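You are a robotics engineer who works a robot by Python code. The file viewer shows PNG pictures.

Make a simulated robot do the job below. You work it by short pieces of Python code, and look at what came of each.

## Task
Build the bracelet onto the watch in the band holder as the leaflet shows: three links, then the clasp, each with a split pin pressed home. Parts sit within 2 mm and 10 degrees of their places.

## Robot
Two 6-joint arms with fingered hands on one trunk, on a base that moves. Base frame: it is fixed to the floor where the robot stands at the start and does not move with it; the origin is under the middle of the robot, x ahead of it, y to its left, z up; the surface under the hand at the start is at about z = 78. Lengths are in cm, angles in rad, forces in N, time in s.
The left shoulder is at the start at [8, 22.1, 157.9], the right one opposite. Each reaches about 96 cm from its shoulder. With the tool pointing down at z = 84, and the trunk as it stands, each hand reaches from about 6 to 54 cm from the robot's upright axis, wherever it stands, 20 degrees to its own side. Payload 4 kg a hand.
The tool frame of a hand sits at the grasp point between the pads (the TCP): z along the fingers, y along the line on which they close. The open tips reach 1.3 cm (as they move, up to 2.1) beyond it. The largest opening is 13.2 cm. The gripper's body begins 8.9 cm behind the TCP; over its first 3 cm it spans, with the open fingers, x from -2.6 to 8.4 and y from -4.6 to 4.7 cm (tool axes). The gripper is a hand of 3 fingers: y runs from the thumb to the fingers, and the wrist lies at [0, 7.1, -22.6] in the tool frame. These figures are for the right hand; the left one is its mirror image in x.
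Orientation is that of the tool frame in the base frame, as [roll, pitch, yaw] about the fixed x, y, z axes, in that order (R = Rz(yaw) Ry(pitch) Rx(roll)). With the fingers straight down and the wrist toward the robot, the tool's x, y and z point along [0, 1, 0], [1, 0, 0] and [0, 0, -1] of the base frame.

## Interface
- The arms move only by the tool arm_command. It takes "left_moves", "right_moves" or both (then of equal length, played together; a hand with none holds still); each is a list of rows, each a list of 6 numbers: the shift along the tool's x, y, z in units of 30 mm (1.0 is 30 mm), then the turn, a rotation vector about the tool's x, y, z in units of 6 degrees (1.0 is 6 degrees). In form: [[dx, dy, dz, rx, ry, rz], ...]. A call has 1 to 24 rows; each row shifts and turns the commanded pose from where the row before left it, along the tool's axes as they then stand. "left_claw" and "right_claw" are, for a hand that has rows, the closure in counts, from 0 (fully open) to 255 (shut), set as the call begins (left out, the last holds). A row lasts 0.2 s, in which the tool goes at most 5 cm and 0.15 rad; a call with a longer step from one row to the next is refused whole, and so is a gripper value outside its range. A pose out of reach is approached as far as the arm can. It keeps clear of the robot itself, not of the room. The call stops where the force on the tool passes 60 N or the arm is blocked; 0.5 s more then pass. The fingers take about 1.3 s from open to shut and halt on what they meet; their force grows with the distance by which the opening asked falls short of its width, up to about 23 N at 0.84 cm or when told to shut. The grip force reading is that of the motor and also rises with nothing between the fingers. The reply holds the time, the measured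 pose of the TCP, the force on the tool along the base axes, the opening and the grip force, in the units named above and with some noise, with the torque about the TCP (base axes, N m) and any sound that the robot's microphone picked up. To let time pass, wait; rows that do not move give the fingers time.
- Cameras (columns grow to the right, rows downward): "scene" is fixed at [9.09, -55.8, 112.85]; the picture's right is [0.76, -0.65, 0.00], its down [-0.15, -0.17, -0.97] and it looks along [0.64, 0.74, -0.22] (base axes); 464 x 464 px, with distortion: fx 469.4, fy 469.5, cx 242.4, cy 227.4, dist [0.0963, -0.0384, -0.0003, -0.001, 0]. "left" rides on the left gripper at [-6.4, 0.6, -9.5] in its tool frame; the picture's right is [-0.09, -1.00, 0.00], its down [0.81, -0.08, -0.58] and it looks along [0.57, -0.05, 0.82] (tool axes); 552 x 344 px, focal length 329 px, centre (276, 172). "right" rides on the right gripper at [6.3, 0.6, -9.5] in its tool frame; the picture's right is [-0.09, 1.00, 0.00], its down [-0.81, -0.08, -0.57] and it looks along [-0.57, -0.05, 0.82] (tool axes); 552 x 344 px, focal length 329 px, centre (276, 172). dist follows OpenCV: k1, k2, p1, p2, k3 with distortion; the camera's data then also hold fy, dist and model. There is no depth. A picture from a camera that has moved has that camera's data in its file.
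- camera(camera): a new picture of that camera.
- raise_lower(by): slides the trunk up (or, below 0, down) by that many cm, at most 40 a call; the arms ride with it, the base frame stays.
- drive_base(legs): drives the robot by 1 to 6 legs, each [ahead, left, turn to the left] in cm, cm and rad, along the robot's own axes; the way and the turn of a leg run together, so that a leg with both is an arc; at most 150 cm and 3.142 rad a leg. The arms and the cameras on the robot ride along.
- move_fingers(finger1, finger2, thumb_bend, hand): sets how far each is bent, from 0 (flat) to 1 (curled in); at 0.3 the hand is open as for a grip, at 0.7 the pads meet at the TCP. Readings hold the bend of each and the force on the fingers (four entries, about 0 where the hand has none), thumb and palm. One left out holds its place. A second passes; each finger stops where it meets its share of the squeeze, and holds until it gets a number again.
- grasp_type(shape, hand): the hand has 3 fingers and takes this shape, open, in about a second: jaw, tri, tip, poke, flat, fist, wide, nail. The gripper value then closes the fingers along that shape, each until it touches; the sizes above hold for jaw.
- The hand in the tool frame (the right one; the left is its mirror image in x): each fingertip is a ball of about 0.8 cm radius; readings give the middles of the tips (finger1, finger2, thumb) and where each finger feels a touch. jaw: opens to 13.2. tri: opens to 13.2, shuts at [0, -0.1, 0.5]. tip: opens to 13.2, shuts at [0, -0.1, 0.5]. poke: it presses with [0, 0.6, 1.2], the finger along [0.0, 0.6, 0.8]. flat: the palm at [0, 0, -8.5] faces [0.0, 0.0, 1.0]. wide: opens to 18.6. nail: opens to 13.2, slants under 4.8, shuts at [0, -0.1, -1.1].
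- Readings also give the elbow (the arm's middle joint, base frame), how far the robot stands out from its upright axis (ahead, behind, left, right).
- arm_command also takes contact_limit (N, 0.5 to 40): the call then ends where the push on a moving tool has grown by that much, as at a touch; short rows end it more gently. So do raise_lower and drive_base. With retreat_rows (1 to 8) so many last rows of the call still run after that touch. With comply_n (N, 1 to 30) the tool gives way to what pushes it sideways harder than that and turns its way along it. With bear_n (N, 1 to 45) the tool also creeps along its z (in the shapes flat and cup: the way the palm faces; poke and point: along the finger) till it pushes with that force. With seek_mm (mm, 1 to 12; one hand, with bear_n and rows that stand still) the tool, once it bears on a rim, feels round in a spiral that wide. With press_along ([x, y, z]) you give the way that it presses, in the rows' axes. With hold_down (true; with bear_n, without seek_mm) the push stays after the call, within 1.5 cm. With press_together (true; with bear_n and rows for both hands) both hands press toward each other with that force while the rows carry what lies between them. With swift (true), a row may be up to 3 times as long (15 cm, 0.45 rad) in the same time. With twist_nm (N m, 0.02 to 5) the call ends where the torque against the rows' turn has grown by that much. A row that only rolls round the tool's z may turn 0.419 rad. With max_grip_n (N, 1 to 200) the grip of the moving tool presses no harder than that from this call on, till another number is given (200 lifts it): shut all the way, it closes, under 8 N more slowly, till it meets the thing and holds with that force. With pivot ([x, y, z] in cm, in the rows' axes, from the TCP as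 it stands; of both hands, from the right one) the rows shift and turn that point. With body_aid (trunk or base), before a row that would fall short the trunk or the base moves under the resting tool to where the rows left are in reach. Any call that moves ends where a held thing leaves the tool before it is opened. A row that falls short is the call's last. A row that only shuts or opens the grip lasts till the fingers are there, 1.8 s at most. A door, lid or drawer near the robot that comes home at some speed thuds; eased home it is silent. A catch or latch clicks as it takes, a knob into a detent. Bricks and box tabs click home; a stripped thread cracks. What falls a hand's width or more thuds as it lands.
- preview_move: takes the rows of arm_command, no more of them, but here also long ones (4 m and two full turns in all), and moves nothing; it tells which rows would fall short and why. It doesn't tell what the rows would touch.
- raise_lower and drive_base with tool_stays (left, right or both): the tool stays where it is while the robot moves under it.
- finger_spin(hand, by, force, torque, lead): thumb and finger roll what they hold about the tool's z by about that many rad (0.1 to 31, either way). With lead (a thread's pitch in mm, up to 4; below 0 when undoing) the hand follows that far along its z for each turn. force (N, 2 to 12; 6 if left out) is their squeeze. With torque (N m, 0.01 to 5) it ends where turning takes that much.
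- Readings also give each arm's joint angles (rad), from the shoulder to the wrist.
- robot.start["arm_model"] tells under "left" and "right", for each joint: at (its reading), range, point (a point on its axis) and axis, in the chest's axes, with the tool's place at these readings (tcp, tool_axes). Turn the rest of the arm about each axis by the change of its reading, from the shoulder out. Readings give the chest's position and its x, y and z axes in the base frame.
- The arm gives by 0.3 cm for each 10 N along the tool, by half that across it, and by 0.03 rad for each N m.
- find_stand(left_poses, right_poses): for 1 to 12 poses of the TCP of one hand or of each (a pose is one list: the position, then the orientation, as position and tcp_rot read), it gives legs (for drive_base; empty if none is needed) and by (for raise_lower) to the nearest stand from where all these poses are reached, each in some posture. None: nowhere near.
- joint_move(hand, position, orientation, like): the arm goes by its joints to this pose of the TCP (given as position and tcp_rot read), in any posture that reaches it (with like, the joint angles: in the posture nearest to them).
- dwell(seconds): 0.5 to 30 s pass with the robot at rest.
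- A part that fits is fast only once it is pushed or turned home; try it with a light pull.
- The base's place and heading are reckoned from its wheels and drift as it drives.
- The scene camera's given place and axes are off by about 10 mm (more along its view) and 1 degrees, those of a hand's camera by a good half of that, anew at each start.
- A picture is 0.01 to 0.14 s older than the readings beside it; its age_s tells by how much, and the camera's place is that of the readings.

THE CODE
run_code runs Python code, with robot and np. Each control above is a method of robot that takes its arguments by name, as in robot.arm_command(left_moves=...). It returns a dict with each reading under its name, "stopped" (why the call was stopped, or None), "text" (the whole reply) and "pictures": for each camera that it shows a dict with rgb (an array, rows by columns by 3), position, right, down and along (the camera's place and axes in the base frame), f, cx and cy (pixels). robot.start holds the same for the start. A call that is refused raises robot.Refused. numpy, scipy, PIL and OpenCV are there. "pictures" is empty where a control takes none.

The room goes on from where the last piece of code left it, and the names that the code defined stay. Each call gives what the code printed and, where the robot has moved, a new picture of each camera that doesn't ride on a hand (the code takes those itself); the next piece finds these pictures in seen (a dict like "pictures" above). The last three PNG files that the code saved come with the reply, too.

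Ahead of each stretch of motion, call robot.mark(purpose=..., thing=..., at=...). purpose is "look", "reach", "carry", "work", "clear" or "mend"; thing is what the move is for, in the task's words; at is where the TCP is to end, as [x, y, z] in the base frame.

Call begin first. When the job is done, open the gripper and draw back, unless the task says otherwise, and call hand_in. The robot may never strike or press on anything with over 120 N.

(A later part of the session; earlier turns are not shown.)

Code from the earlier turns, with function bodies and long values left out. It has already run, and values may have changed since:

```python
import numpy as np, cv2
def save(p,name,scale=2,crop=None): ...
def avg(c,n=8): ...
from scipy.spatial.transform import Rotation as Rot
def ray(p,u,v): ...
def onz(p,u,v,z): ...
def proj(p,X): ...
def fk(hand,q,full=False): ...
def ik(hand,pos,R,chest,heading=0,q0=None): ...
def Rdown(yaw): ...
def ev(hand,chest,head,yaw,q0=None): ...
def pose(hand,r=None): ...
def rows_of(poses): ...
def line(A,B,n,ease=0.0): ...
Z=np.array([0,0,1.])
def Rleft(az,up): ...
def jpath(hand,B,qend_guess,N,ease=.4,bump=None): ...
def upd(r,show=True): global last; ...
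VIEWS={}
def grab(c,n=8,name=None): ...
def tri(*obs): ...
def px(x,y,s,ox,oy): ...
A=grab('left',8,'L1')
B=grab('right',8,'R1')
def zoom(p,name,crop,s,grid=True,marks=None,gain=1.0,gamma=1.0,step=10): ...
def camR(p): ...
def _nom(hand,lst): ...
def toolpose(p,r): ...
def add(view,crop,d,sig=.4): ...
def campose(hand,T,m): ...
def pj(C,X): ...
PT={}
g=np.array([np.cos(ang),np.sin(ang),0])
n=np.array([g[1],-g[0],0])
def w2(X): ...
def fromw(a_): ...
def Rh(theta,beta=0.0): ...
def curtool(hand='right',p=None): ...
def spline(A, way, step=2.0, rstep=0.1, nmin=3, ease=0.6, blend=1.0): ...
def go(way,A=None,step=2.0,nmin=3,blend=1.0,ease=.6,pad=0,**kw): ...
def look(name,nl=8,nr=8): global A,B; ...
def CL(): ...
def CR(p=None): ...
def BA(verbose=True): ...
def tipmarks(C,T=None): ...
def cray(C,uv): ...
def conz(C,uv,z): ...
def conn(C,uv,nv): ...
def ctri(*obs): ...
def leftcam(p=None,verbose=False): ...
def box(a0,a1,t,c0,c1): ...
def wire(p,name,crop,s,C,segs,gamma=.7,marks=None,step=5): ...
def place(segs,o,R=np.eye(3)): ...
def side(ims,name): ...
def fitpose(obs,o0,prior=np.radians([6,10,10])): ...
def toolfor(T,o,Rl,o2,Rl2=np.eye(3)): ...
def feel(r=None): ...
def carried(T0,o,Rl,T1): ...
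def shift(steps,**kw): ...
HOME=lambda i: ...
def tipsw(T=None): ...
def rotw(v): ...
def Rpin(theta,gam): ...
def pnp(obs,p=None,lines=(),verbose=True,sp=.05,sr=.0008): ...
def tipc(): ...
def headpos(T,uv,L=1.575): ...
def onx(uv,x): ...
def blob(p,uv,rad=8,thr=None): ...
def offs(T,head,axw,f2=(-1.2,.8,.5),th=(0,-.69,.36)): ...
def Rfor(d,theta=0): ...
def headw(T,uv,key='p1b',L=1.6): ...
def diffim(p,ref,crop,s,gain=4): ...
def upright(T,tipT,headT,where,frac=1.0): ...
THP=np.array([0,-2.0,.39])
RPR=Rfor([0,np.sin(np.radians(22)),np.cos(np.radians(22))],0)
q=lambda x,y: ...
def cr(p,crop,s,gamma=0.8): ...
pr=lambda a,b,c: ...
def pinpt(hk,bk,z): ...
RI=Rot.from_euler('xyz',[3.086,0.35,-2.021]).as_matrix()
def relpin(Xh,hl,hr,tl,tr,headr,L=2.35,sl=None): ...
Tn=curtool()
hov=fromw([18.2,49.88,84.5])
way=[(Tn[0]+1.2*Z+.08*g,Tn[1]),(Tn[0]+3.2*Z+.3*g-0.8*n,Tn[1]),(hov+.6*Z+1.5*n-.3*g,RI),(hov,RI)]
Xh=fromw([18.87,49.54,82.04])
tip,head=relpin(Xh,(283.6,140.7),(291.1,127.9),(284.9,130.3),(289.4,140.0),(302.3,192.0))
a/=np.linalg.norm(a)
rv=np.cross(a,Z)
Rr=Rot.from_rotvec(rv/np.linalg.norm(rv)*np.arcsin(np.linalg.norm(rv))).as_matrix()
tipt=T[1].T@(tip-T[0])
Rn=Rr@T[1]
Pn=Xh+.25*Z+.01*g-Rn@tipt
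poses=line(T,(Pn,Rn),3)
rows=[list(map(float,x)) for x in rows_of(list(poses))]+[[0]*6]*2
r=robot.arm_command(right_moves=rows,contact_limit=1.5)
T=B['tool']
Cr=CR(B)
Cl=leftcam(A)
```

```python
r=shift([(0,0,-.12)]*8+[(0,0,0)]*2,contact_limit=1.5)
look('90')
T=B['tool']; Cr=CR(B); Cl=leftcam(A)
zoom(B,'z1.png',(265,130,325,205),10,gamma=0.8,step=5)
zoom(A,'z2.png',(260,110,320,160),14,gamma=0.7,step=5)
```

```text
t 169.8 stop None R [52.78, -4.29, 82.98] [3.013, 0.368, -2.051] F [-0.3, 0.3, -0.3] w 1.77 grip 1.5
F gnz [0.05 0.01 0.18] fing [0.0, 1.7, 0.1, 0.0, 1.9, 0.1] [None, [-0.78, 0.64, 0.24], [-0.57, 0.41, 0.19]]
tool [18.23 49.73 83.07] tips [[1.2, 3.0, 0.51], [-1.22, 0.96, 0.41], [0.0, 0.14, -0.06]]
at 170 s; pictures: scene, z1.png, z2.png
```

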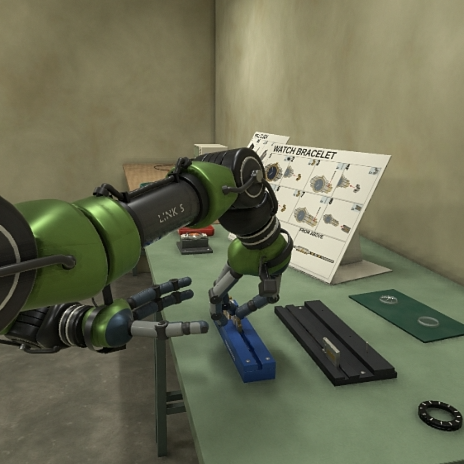

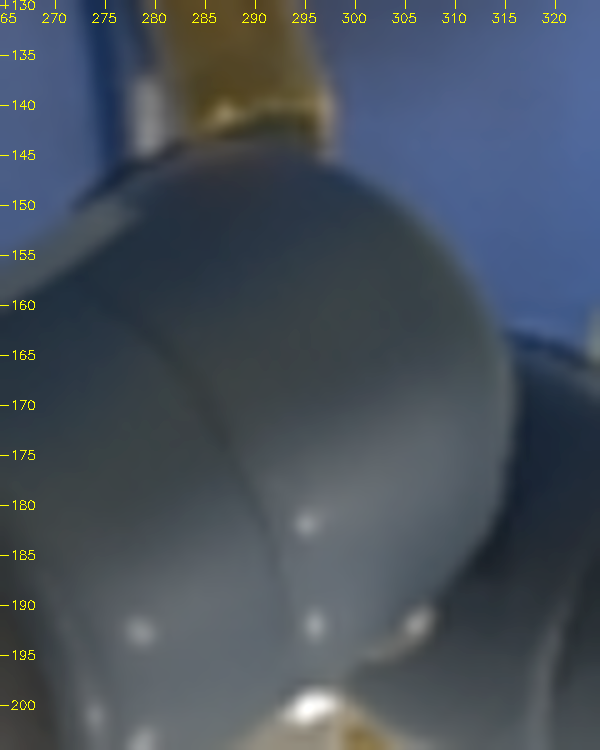

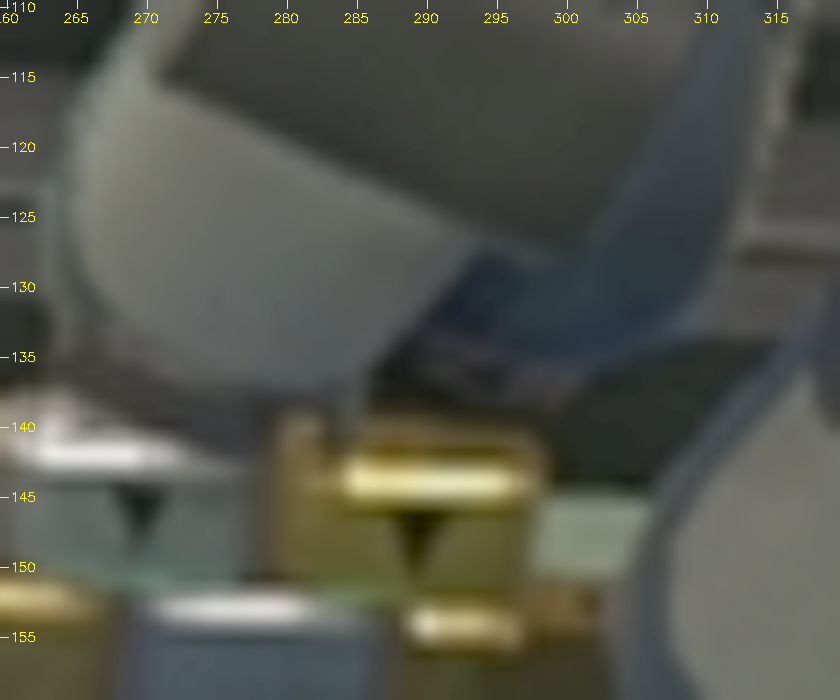

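```python
robot.mark(purpose='clear',thing='split pin (third)',at=[float(x) for x in curtool()[0]+1.7*Z])
r=robot.move_fingers(hand='right',finger2=.66,thumb_bend=.68); upd(r); feel(r)
look('91')
T=B['tool']; Cr=CR(B); Cl=leftcam(A)
zoom(B,'z1.png',(265,130,325,215),10,gamma=0.8,step=5)
zoom(A,'z2.png',(252,100,322,160),12,gamma=0.7,step=5)
```

```text
t 170.9 stop None R [52.78, -4.32, 82.95] [3.012, 0.369, -2.049] F [-1.2, -0.1, 0.7] w 3.05 grip 0.0
F gnz [-0.2   0.06  0.68] fing [0.1, 0.1, 0.1, 0.2, 0.1, 0.1] None
tool [18.2  49.74 83.04] tips [[1.2, 3.0, 0.51], [-1.21, 1.49, 0.45], [-0.01, -1.34, 0.45]]
at 171 s; pictures: scene, z1.png, z2.png
```

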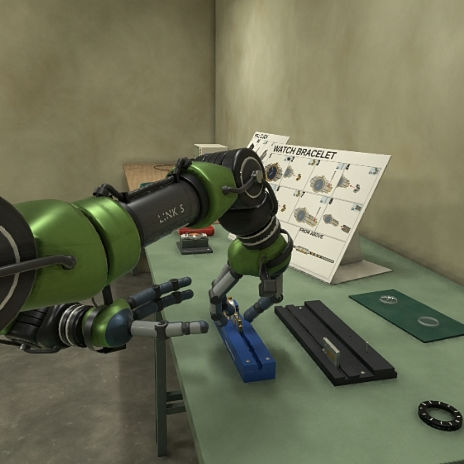

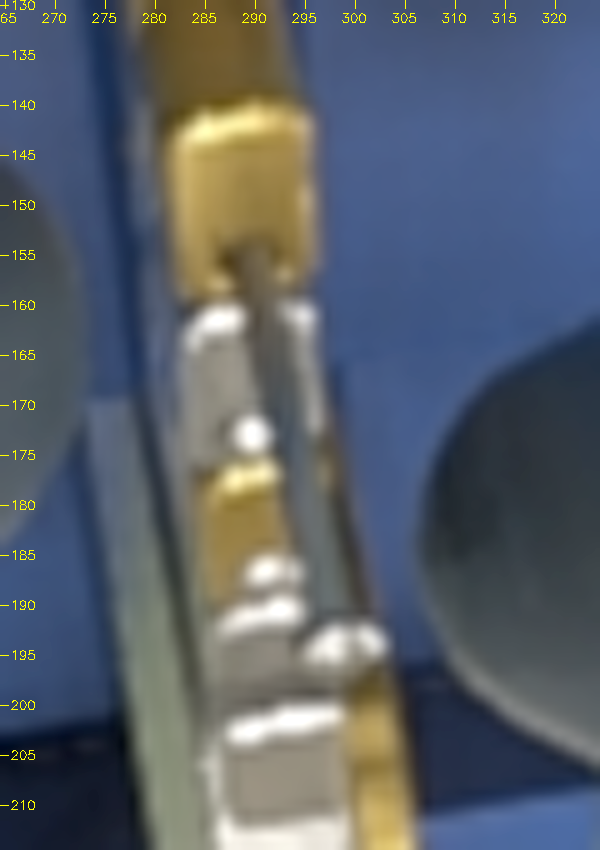

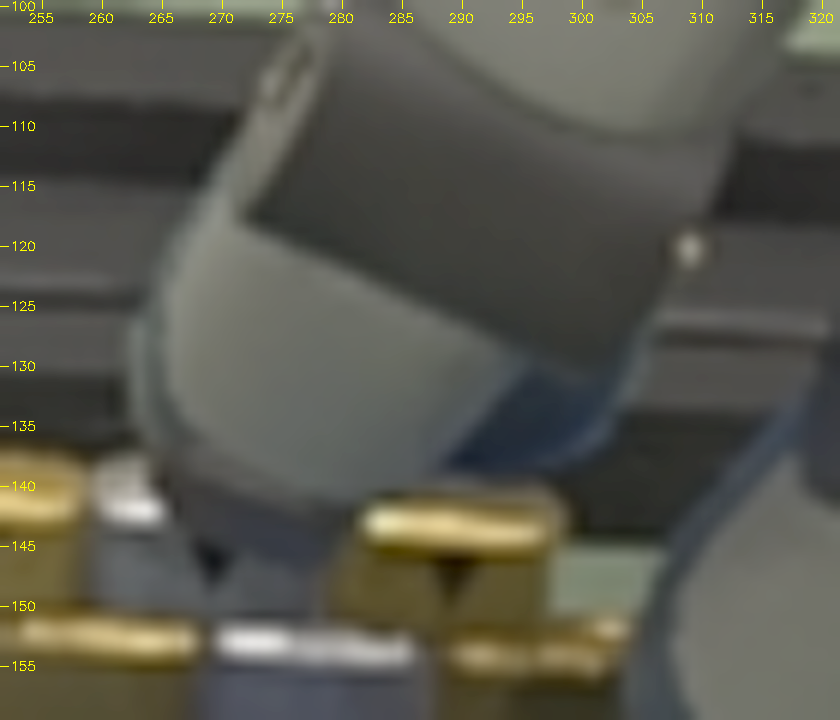

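```python
Xh=conz(Cr,(289.3,155.5),82.04); print('hole (reading frame)',w2(Xh))
for zz in [83.6,83.7,83.8]:
    print(np.round(w2(conz(Cr,(298.7,194.2),zz))-w2(Xh),2))
Hd=fromw([18.92,49.49,83.7])
Tn=curtool()
Ppr=Hd+(85.2-83.7)*Z-RPR@np.array(THP)
print(w2(Ppr))
robot.mark(purpose='reach',thing='split pin (third), to press it',at=[float(x) for x in Ppr])
r=go([(Tn[0]+1.95*Z,Tn[1]),(Ppr,RPR)],A=Tn,step=1.0,blend=0.5,pad=2,right_claw=210)
look('92',nl=2)
T=B['tool']; Cr=CR(B); Cl=leftcam(A)
print(tipsw())
print(pj(Cr,Hd),pj(Cr,Xh))
zoom(B,'z1.png',(200,70,310,200),7,gamma=0.8,marks=tipmarks(Cr))
```

```text
hole (reading frame) [18.9153465  49.47977763 82.04      ]
[ 0.31 -0.06  1.56]
[ 0.13 -0.04  1.66]
[-0.05 -0.03  1.76]
[18.92       47.48953572 84.81238852]
t 173.6 stop None R [51.13, -2.8, 84.91] [-2.765, -0.002, -2.002] F [-0.5, -0.9, 0.4] w 2.34 grip 0.1
tool [18.94 47.59 84.9 ] tips [[1.14, 1.97, 0.49], [-1.19, 2.05, 0.51], [-0.01, -2.1, 0.41]]
[[17.79673902 45.93520184 83.71946518]
 [20.12660736 45.86639131 83.66770995]
 [18.95209712 49.69035411 85.28719573]]
[251.11490155 143.27543127] [267.5001236  124.08303003]
at 174 s; pictures: scene, z1.png
```

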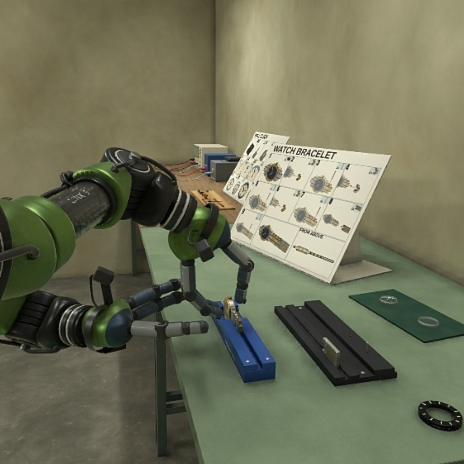

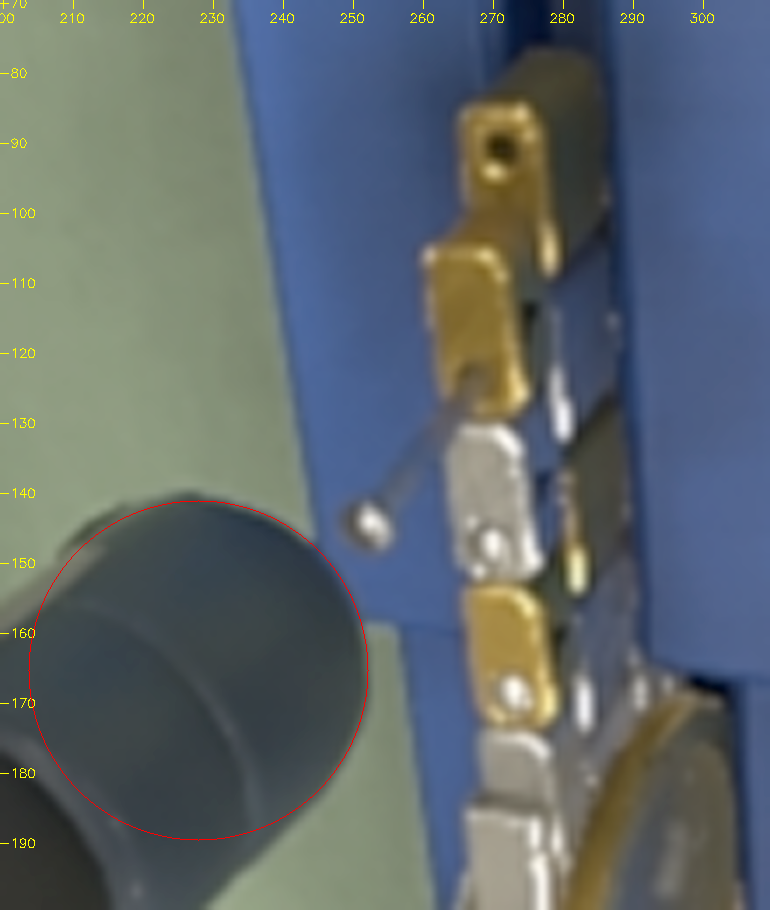

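```python
hd=conz(Cr,(252,144.7),83.7); print(w2(hd))
robot.mark(purpose='work',thing='split pin (third)',at=[float(x) for x in T[0]-2.7*Z])
r=shift([(0,-.12,-.25),(0,-.04,-.3)]+[(0,0,-.25)]*7+[(0,0,-.15)]*4+[(0,0,0)],contact_limit=10)
look('93',nl=1)
T=B['tool']; Cr=CR(B); print(tipsw())
zoom(B,'z1.png',(190,100,330,240),6,gamma=0.8)
```

```text
[18.98095981 49.45974085 83.7       ]
t 176.6 stop None R [50.91, -2.52, 82.33] [-2.757, 0.0, -2.003] F [0.3, -0.2, 6.8] w 2.38 grip 0.1
['heard: snap']
F gnz [-0.06  0.36  6.8 ] fing [0.0, 0.0, 0.1, 0.0, 6.8, 0.0] [None, None, [0.05, -1.85, 1.02]]
tool [19.07 47.32 82.32] tips [[1.14, 1.97, 0.49], [-1.19, 2.05, 0.51], [-0.01, -2.1, 0.41]]
[[17.92661685 45.6798115  81.13016106]
 [20.25656792 45.61230304 81.08045616]
 [19.07879749 49.42135193 82.73239544]]
at 177 s; pictures: scene, z1.png
```

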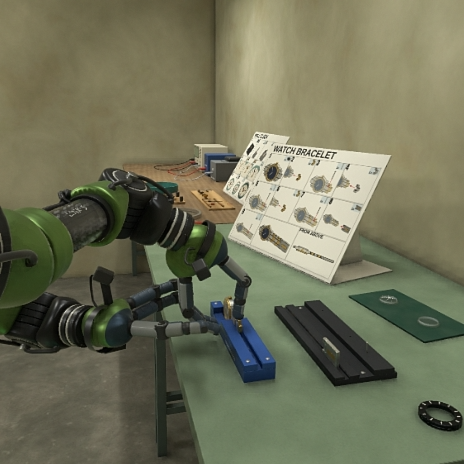

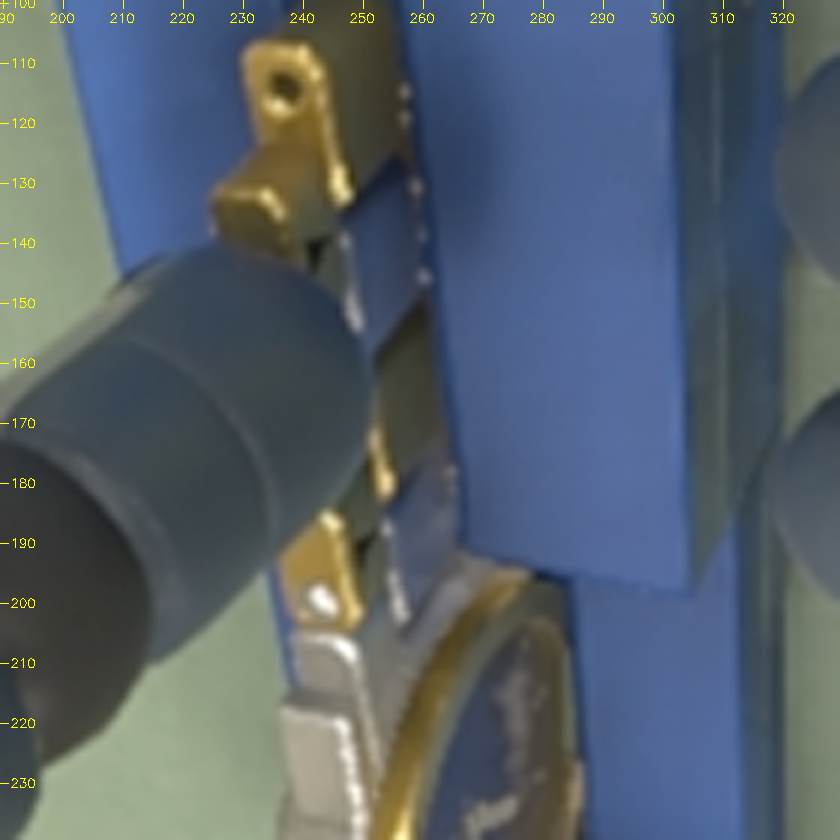

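```python
A91=VIEWS['L88']; Cl=leftcam(A91)
zoom(A91,'z1.png',(345,95,420,140),13,gamma=0.7,step=5)
for gg in [11.4,11.15,10,9,8,7.5,7]:
    print(gg,np.round(pj(Cl,fromw([gg,60.22,81.24])),1),np.round(pj(Cl,fromw([gg,60.22,79.26])),1))
# find stored right pictures that show the clasp
X=fromw([9.5,60.45,81.24])
for k,p in VIEWS.items():
    if k[0]=='R' and 'tool' in p:
        try:
            C=CR(p); uv=pj(C,X); dist=np.linalg.norm(X-p['position'])
            if 0<uv[0]<552 and 0<uv[1]<344: print(k,uv.round(),round(dist,1))
        except Exception as e: pass
```

```text
11.4 [356.3 109.4] [352.4 129.8]
11.15 [359.  109.5] [355.  129.9]
10 [371.2 110.3] [366.8 130.6]
9 [381.8 111. ] [377.1 131.2]
8 [392.3 111.6] [387.3 131.8]
7.5 [397.5 112. ] [392.4 132.1]
7 [402.7 112.3] [397.5 132.4]
R81 [478.  22.] 12.2
R82 [511.  71.] 10.5
R83 [509.  68.] 10.5
R84 [513.  67.] 10.5
R85 [514.  67.] 10.5
R86 [514.  66.] 10.5
R87 [509.  52.] 10.7
at 177 s; pictures: z1.png
```

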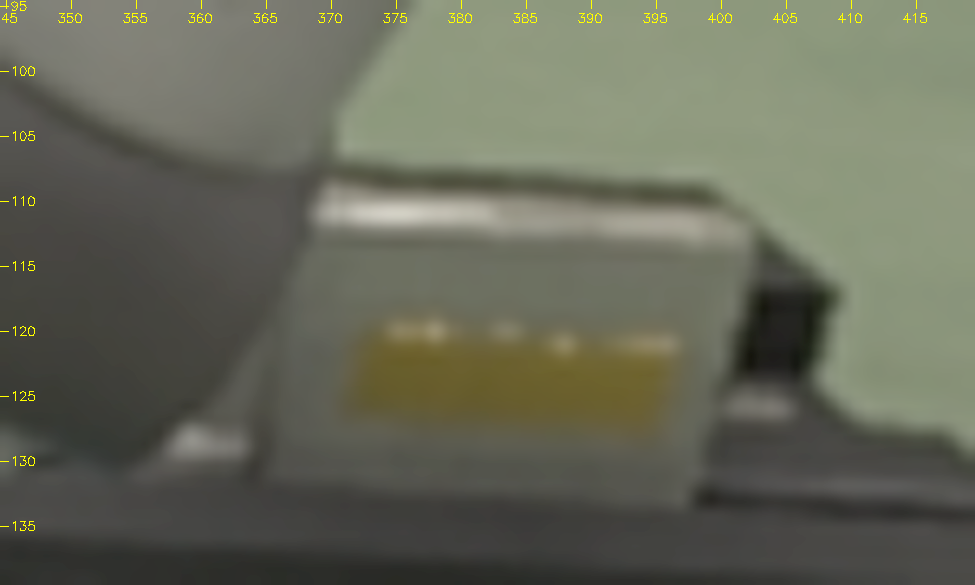

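```python
A80=VIEWS['L74']
for k in ['L80','L70','L69','L53']:
    pass
zoom(VIEWS['L53'],'z1.png',(345,95,420,140),13,gamma=0.7,step=5)
p=VIEWS['R82']; C=CR(p)
mk=[pj(C,fromw([gg,60.46,81.24])) for gg in (11.15,10,9,8,7)]
print(np.round(mk,1))
zoom(p,'z2.png',(420,0,552,170),6,gamma=0.8)
```

```text
[[484.5 120.4]
 [501.8  87.2]
 [519.9  52.4]
 [541.7  10.5]
 [568.6 -41. ]]
at 177 s; pictures: z1.png, z2.png
```

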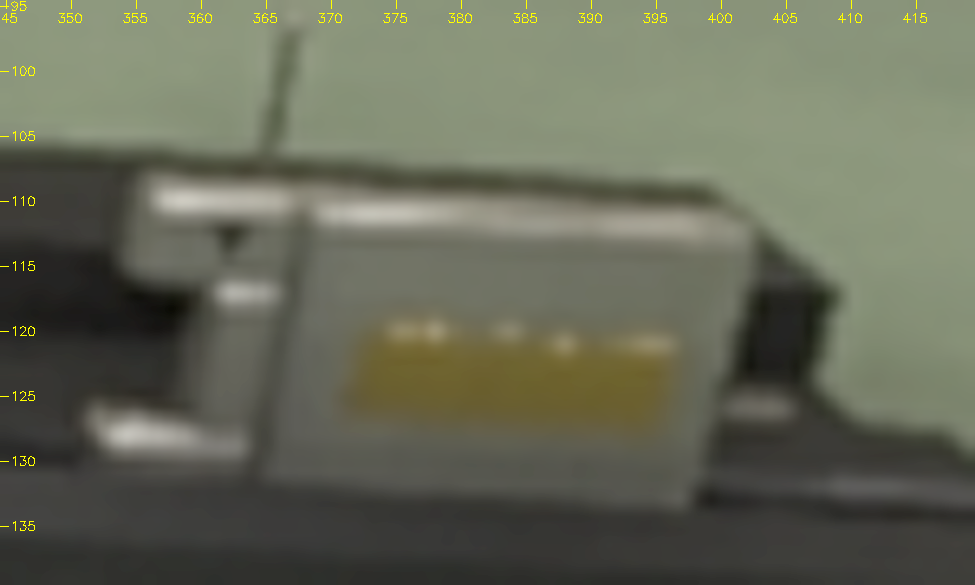

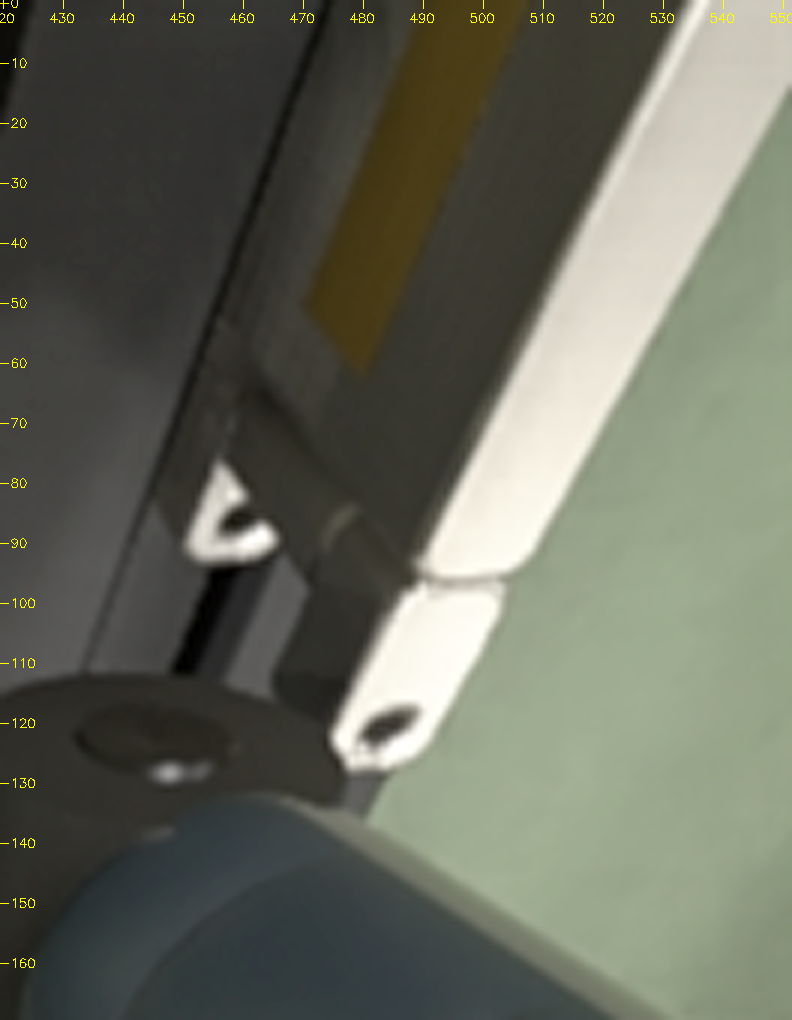

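```python
RCL=Rh(0,-.08)
PCL=np.array([0,.04,.42])
gripc=fromw([8.95,60.455,81.24-.25])-RCL@PCL
hov=gripc+1.7*Z
for t_ in ([1.2,.9,.5],[-1.2,.9,.5],[0,-.8,.33]): print(np.round(w2(gripc+RCL@np.array(t_)),2))
Tn=curtool(); Tc=(Tn[0]-0.25*Z,Tn[1])
Rm=Rot.from_matrix(Tn[1])*Rot.from_rotvec(.45*(Rot.from_matrix(Tn[1]).inv()*Rot.from_matrix(RCL)).as_rotvec())
way=[(Tn[0]+1.6*Z,Tn[1]),(Tn[0]+3.3*Z+2.3*n-1.8*g,Rm.as_matrix()),(hov+1.2*Z-1.3*n+.8*g,RCL),(hov,RCL)]
robot.mark(purpose='reach',thing='clasp',at=[float(x) for x in gripc])
r=go(way,A=Tc,step=1.9,blend=0.6,pad=2)
look('94')
T=B['tool']; Cr=CR(B); Cl=leftcam(A)
for k in ['CLc','p4','p3b','p2b','p1b','trTL']:
    print(k, np.round(pj(Cr,PT[k]),1))
print(tipsw())
zoom(B,'z1.png',(120,40,400,320),3.4,gamma=0.8)
zoom(A,'z2.png',(235,120,320,175),11,gamma=0.7,step=5)
```

```text
[ 7.75 59.59 80.98]
[10.15 59.59 80.98]
[ 8.95 61.3  81.01]
t 179.3 stop None R [58.71, -17.3, 82.95] [3.06, -0.003, -2.002] F [-0.5, -0.5, -0.3] w 2.36 grip 0.1
tool [ 8.85 60.63 82.99] tips [[1.14, 1.97, 0.49], [-1.19, 2.05, 0.51], [-0.01, -2.1, 0.41]]
CLc [289.1 188.3]
p4 [145.5 154.5]
p3b [180.2 220.1]
p2b [201.6 281.6]
p1b [216.8 326.9]
trTL [321.1 341.8]
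[[ 7.70729873 58.62365496 82.66536656]
 [10.03716276 58.5401885  82.64375711]
 [ 8.86000926 62.68526852 82.40392121]]
at 179 s; pictures: scene, z1.png, z2.png
```

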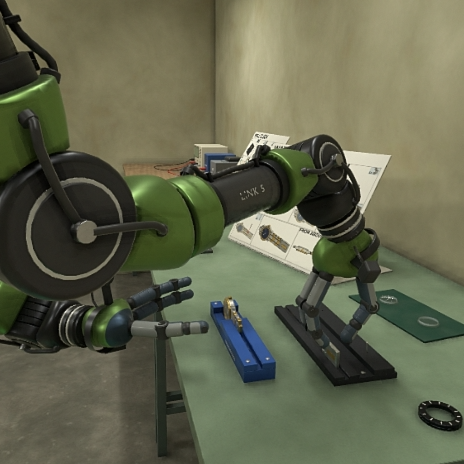

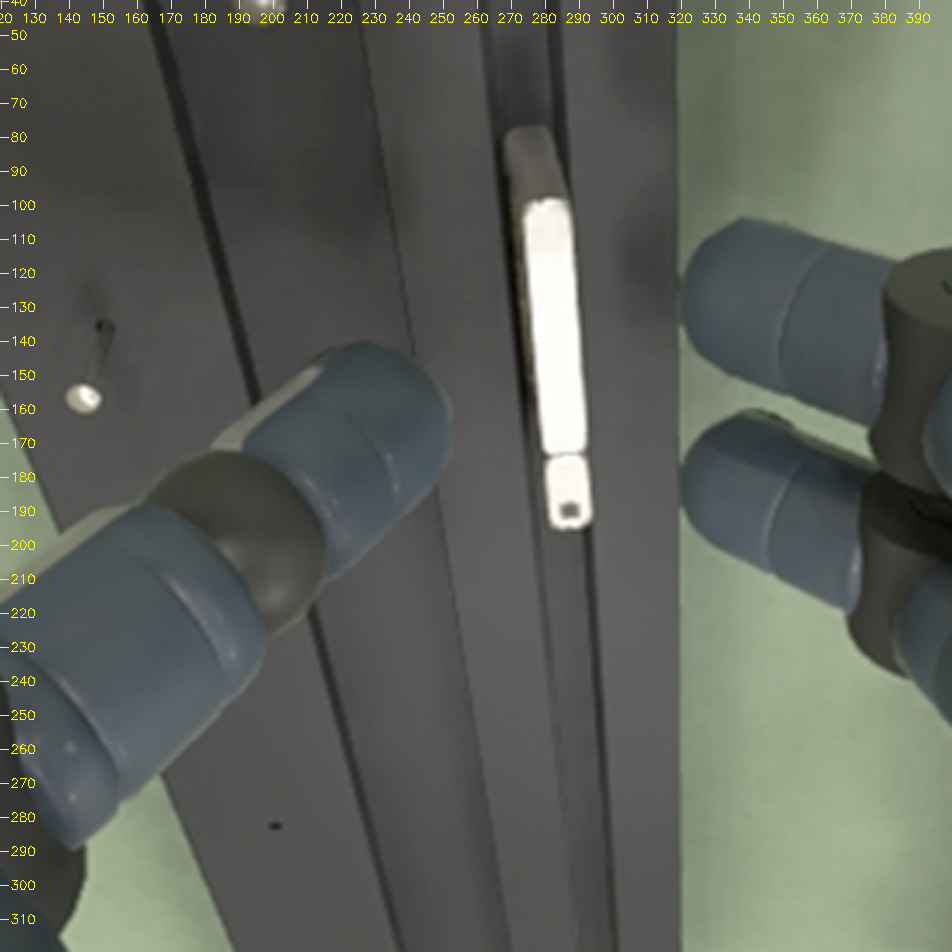

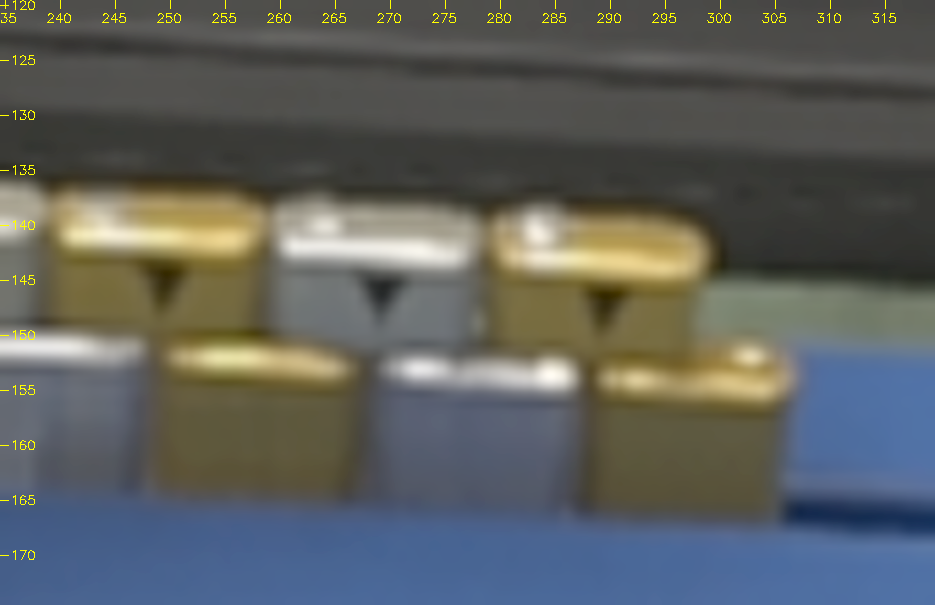

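```python
pnp([('CLc',(287.3,189.7)),('p4',(144.5,156.5)),('p2b',(200.7,282.7))])
T=B['tool']; Cr=CR(B)
print(w2(T[0]),'rear',w2(conz(Cr,(280.6,98),81.24)),'seam',w2(conz(Cr,(286.2,173.5),81.24)),'hole',w2(conz(Cr,(287.3,189.7),81.24)),'p4b',w2(conz(Cr,(150.7,136),79.62)))
PT['p4b']=conz(Cr,(150.7,136),79.62); PT['CLr']=conz(Cr,(280.6,98),81.24)
d=w2(gripc)-w2(T[0]); print(d)
r=shift([(d[0]*.6,d[1]*.6,d[2]*.25),(d[0]*.4,d[1]*.4,d[2]*.35),(0,0,d[2]*.25),(0,0,d[2]*.15),(0,0,0),(0,0,0)],right_claw=222,max_grip_n=8,contact_limit=3)
look('95',nl=1)
Cr=CR(B)
for k in ['CLc','CLr','p4','p4b','p2b']:
    print(k, np.round(pj(Cr,PT[k]),1))
print(tipsw())
zoom(B,'z1.png',(110,60,400,330),3.4,gamma=0.8)
```

```text
pnp shift [-0.074 -0.068 -0.003] res px [ 0.3  0.1 -0.2 -0.2  0.  -0.2]
[ 8.77596848 60.5581792  82.98359371] rear [ 6.94240914 60.44309095 81.24      ] seam [10.27767179 60.45973851 81.24      ] hole [11.13846213 60.46842277 81.24      ] p4b [ 8.65925875 65.98898373 79.62      ]
[ 0.17403152 -0.02974296 -1.57813358]
t 180.7 stop None R [58.62, -17.17, 81.36] [3.061, -0.001, -2.002] F [-0.7, 0.0, 0.0] w 1.61 grip 0.0
F gnz [ 0.32 -0.2  -0.01] fing [0.1, 0.1, 0.0, 0.0, 0.0, 0.0] None
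tool [ 8.9  60.51 81.35] tips [[1.14, 1.7, 0.6], [-1.2, 1.58, 0.64], [-0.02, -1.81, 0.35]]
CLc [291.  213.1]
CLr [283.7 114.3]
p4 [130.3 178.5]
p4b [138.9 153.6]
p2b [196.5 305.6]
[[ 7.75781776 58.767238   80.89409098]
 [10.09775823 58.88262033 80.83963405]
 [ 8.91917593 62.28546027 80.85460361]]
at 181 s; pictures: scene, z1.png
```

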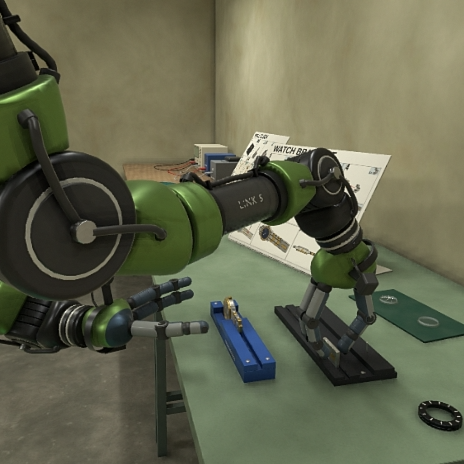

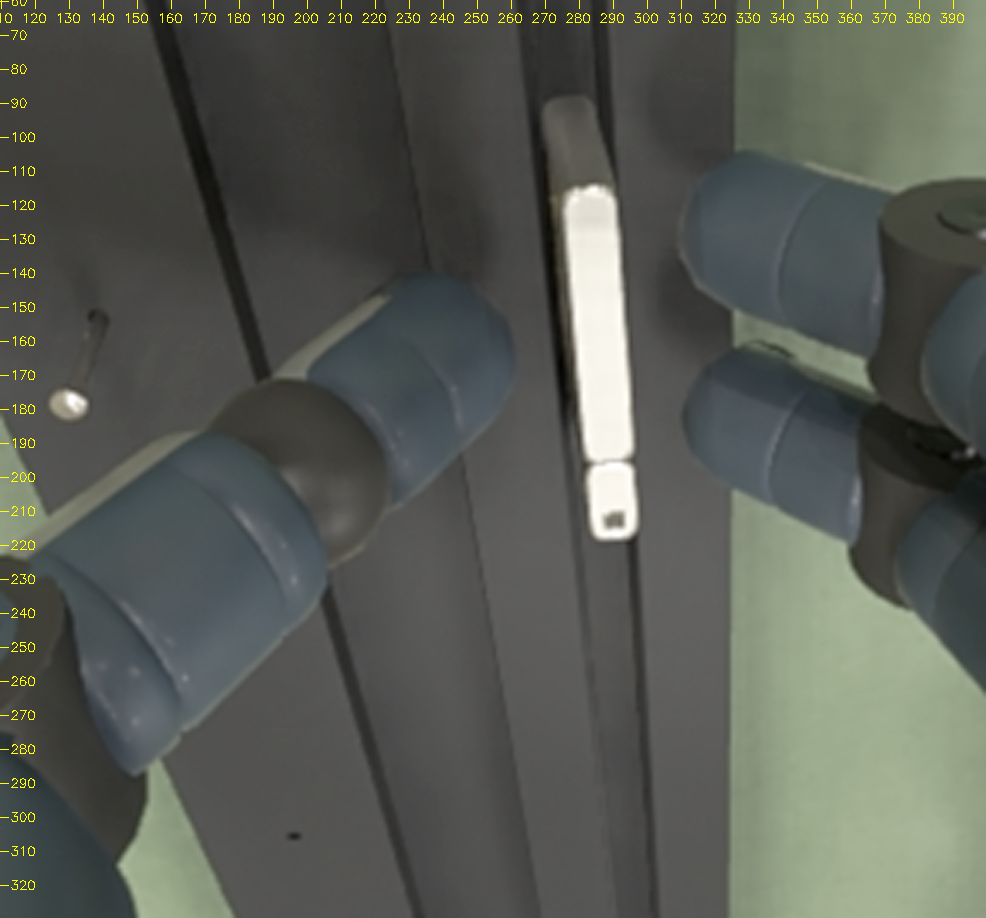

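```python
pnp([('CLc',(290.4,212.4)),('CLr',(282.9,114.0)),('p4',(129.9,178.5)),('p4b',(138.5,153.0)),('p2b',(196.2,305.6))])
Tg=(B['tool'][0].copy(),B['tool'][1].copy()); P95=B; print(w2(Tg[0]))
r=robot.arm_command(right_moves=[[0]*6]*4,right_claw=255,max_grip_n=8); upd(r); feel(r)
look('96',nl=2)
print(tipsw())
zoom(B,'z1.png',(230,80,360,240),6,gamma=0.8)
```

```text
pnp shift [ 0.006 -0.019  0.017] res px [ 0.   0.3  0.1 -0.  -0.1 -0.4 -0.1  0.3  0.  -0.3]
[ 8.90509585 60.49065895 81.36779202]
t 182.5 stop None R [58.6, -17.17, 81.34] [3.061, -0.001, -2.002] F [-1.3, 0.3, 0.2] w 0.24 grip 7.5
F gnz [-0.14 -0.06 -0.01] fing [3.8, 3.9, 0.0, 0.0, 7.7, 0.0] [[1.23, 0.07, 0.49], [-1.22, 0.3, 0.56], [0.04, -0.36, 0.44]]
tool [ 8.89 60.5  81.34] tips [[1.16, 0.81, 0.46], [-1.19, 0.77, 0.56], [-0.02, -1.04, 0.4]]
[[ 7.73207988 59.65132863 80.94623001]
 [10.08187331 59.68224075 80.83845599]
 [ 8.91250328 61.49965086 80.85239235]]
at 183 s; pictures: scene, z1.png
```

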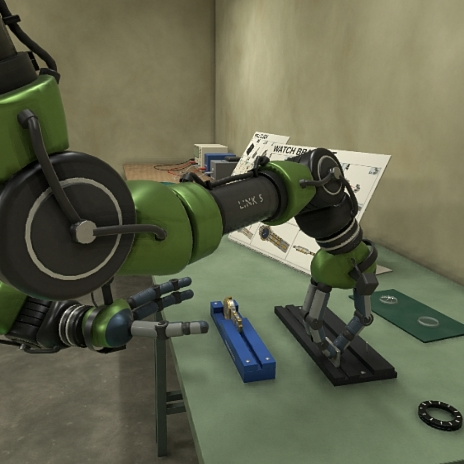

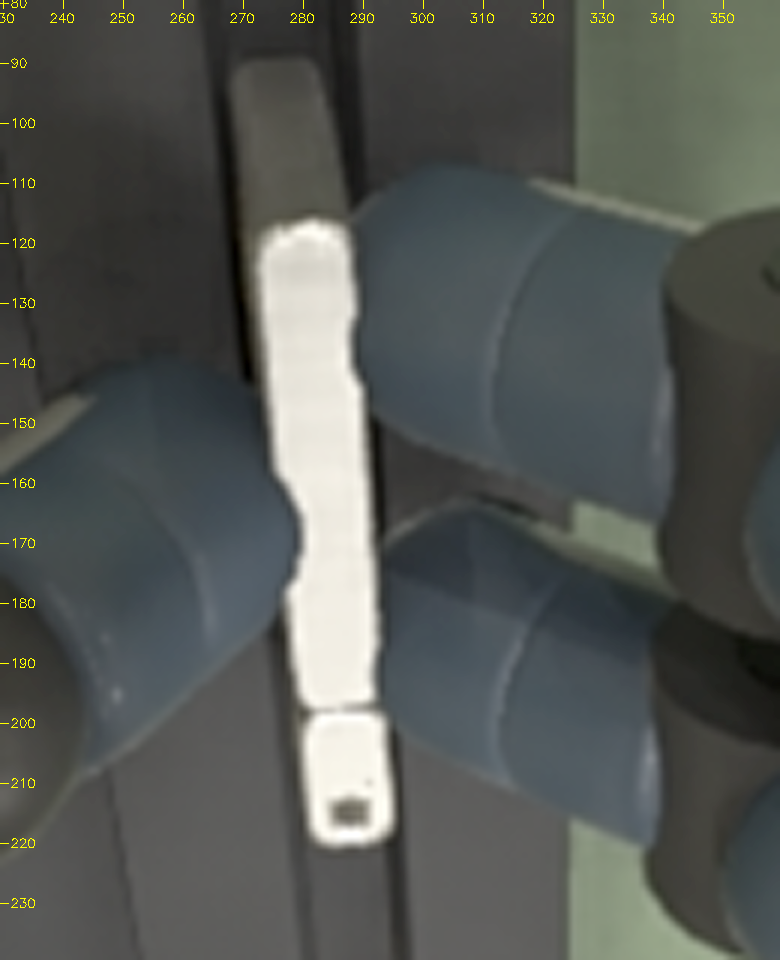

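```python
Tn=curtool()
hov=fromw([14.42,49.42,83.35])
robot.mark(purpose='carry',thing='clasp',at=[float(x) for x in fromw([15.42,49.45,82.12])])
r=go([(Tn[0]+2.8*Z,Tn[1]),(hov+0.8*Z-.3*g,RCL),(hov,RCL)],A=Tn,step=1.6,pad=2,blend=0.6)
feel(r)
look('97')
T=B['tool']; Cr=CR(B); Cl=leftcam(A)
gl2=[[fromw([10.5,nn,zz]),fromw([21.9,nn,zz])] for nn,zz in [(49.49-.435,80.53),(49.49+.435,80.53),(47.31,80.53),(51.7,80.53),(49.49-.29,80.38),(49.49+.29,80.38)]]
wire(B,'z1.png',(190,30,380,290),4,Cr,gl2,step=10)
zoom(A,'z3.png',(295,110,405,180),9,gamma=0.6,step=5)
print(tipsw())
```

```text
t 185.3 stop None R [51.07, -7.53, 83.43] [3.061, -0.001, -2.002] F [-0.3, 0.6, 0.4] w 0.24 grip 7.7
F gnz [ 0.01  0.22 -0.36] fing [3.8, 3.8, 0.0, 0.0, 7.7, 0.1] [[1.23, 0.27, 0.48], [-1.12, 0.21, 0.51], [-0.06, -0.39, 0.42]]
tool [14.62 49.55 83.48] tips [[1.16, 0.81, 0.46], [-1.19, 0.77, 0.56], [-0.02, -1.04, 0.4]]
[[13.45490013 48.7095498  83.09038605]
 [15.80461152 48.74213226 82.98132299]
 [14.63393588 50.55870034 82.99542831]]
at 185 s; pictures: scene, z1.png, z3.png
```

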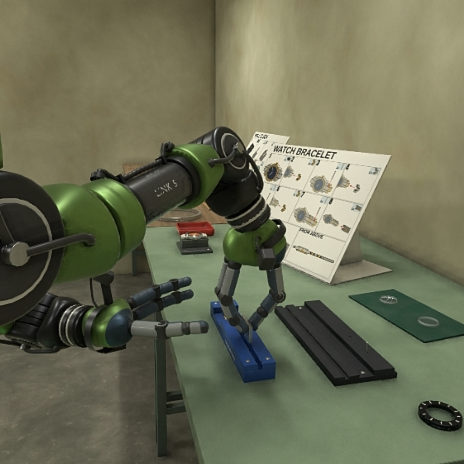

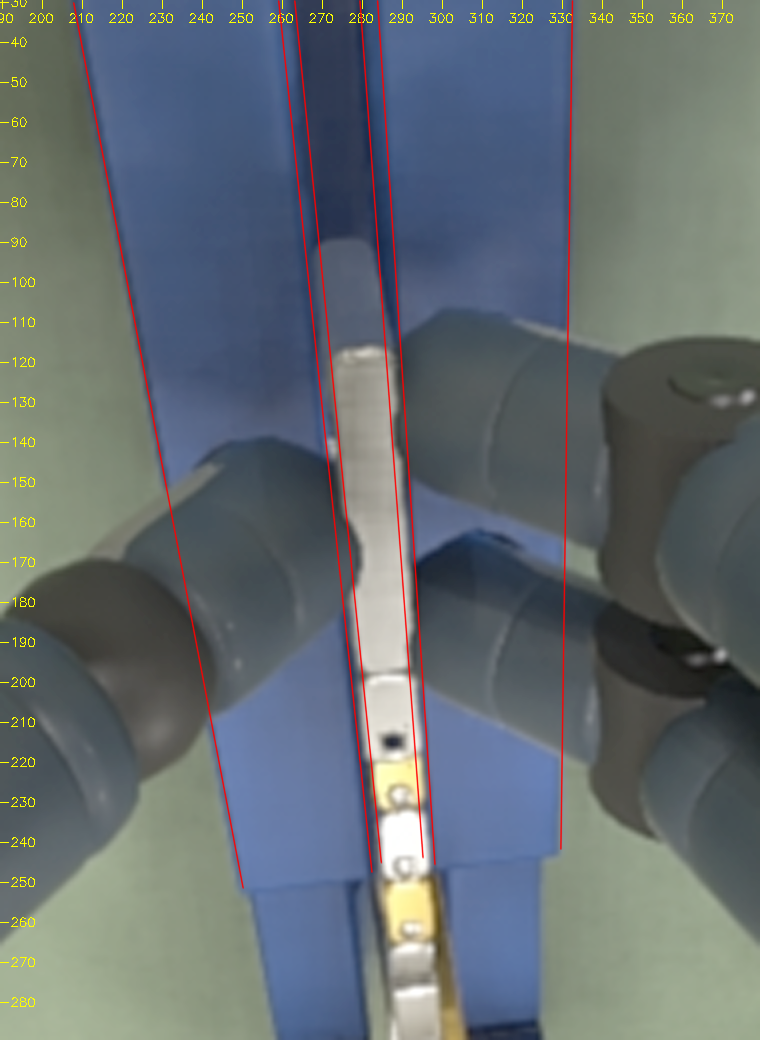

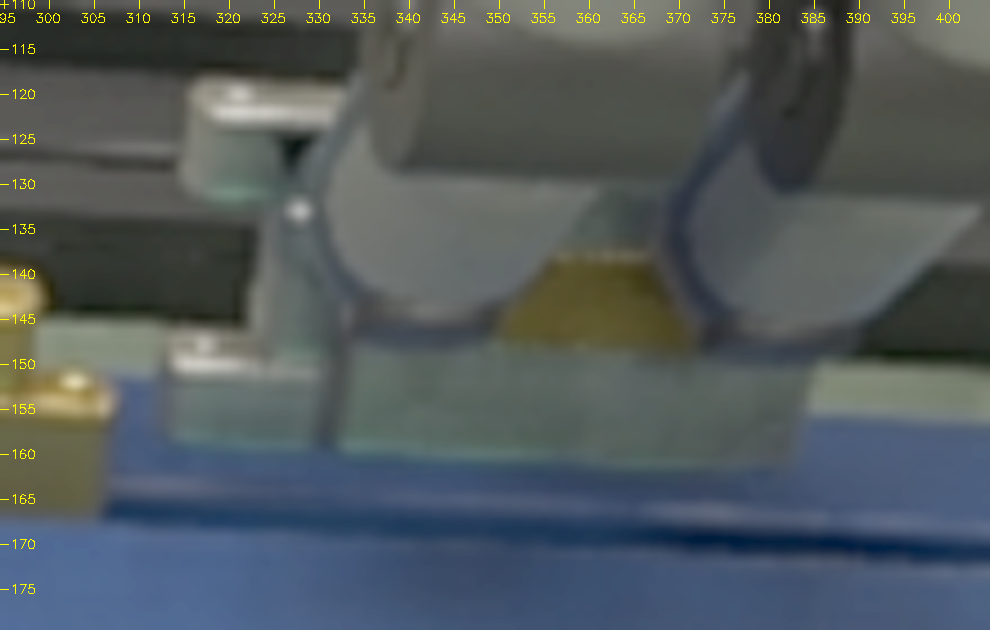

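```python
obs=[(Cr,(0,0,0),(287.8,214.8),0.5),(Cr,(-4.2,0,0),(280.5,116.2),0.7),(Cr,(-4.2,0,-2.4),(275.2,89.0),0.7),
 (Cl,(0,0,0),(320.3,120.0),1.0),(Cl,(.25,-.22,-2.4),(312.8,158.9),1.0),(Cl,(-4.2,-.22,-2.4),(382.7,162.3),1.0)]
o,Rl=fitpose(obs,np.array([16.8,49.55,83.4]))
for X in [(0,0,0),(.25,0,-2.4),(-4.2,0,-2.4),(-4.2,0,0)]:
    print(X,np.round(o+Rl@np.array(X),2))
for uv in [(289.5,228),(290.8,246),(292.2,261.8)]: print(w2(conz(Cr,uv,82.04)))
zoom(B,'z2.png',(255,70,305,130),16,gamma=0.7,step=5)
for nn in (49.055,49.2,49.49,49.78,49.925): print(nn,pj(Cr,fromw([12.4,nn,80.53 if abs(nn-49.49)>.3 else 80.38])).round(1))
```

```text
origin [16.86 49.63 83.45] [0.02 0.02 0.03] rot(g,n,z) deg [-0.9  0.5  0.4] [0.8 0.5 0.4] res [ 0.2 -0.  -0.1  0.2  0.2 -1.4 -0.6 -0.2 -1.5 -0.5 -0.6 -0.7]
(0, 0, 0) [16.86 49.63 83.45]
(0.25, 0, -2.4) [17.09 49.59 81.05]
(-4.2, 0, -2.4) [12.64 49.56 81.09]
(-4.2, 0, 0) [12.66 49.6  83.49]
[18.98250924 49.53178601 82.04      ]
[20.18862923 49.54244555 82.04      ]
[21.34462398 49.53970234 82.04      ]
49.055 [286.8  75.3]
49.2 [282.7  74.5]
49.49 [275.2  75.3]
49.78 [267.8  76.1]
49.925 [264.2  77.8]
at 185 s; pictures: z2.png
```

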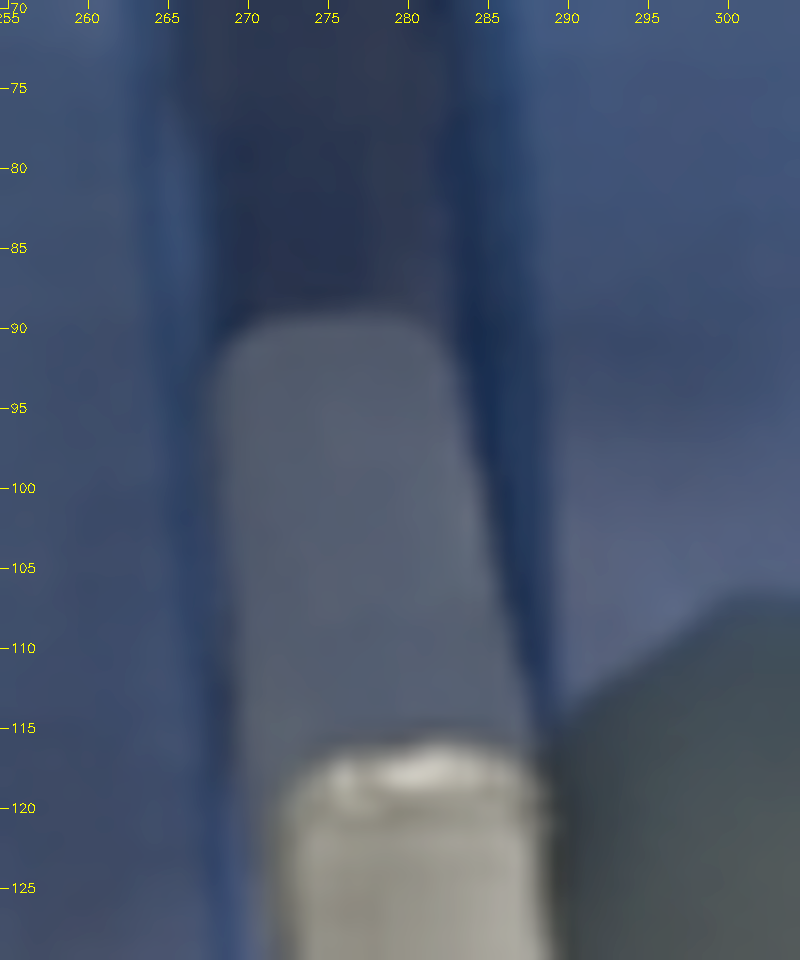

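```python
T97=(T[0].copy(),T[1].copy()); o97,R97=o.copy(),Rl.copy()
r=shift([(-.03,-.08,-.2),(0,0,-.2),(0,0,-.15),(0,0,-.15),(0,0,-.2),(0,0,-.2),(0,0,-.15),(0,0,-.1),(0,0,0),(0,0,0)],contact_limit=2.5)
look('98')
T=B['tool']; Cr=CR(B); Cl=leftcam(A)
o,Rl=carried(T97,o97,R97,T); print(o)
wire(B,'z1.png',(190,30,380,290),4,Cr,gl2,step=10)
zoom(A,'z3.png',(285,125,345,180),16,gamma=0.6,step=5)
```

```text
t 187.4 stop None R [50.92, -7.46, 82.17] [3.061, -0.001, -2.002] F [0.6, 0.2, 0.9] w 0.24 grip 8.1
F gnz [-0.32  0.73  0.19] fing [3.3, 3.8, 0.0, 0.0, 8.1, 0.0] [[1.16, 0.2, 0.48], [-1.18, 0.15, 0.48], [0.0, -0.45, 0.4]]
tool [14.54 49.39 82.1 ] tips [[1.16, 0.81, 0.46], [-1.19, 0.77, 0.56], [-0.02, -1.04, 0.4]]
[16.78145522 49.45909247 82.07272501]
at 187 s; pictures: scene, z1.png, z3.png
```

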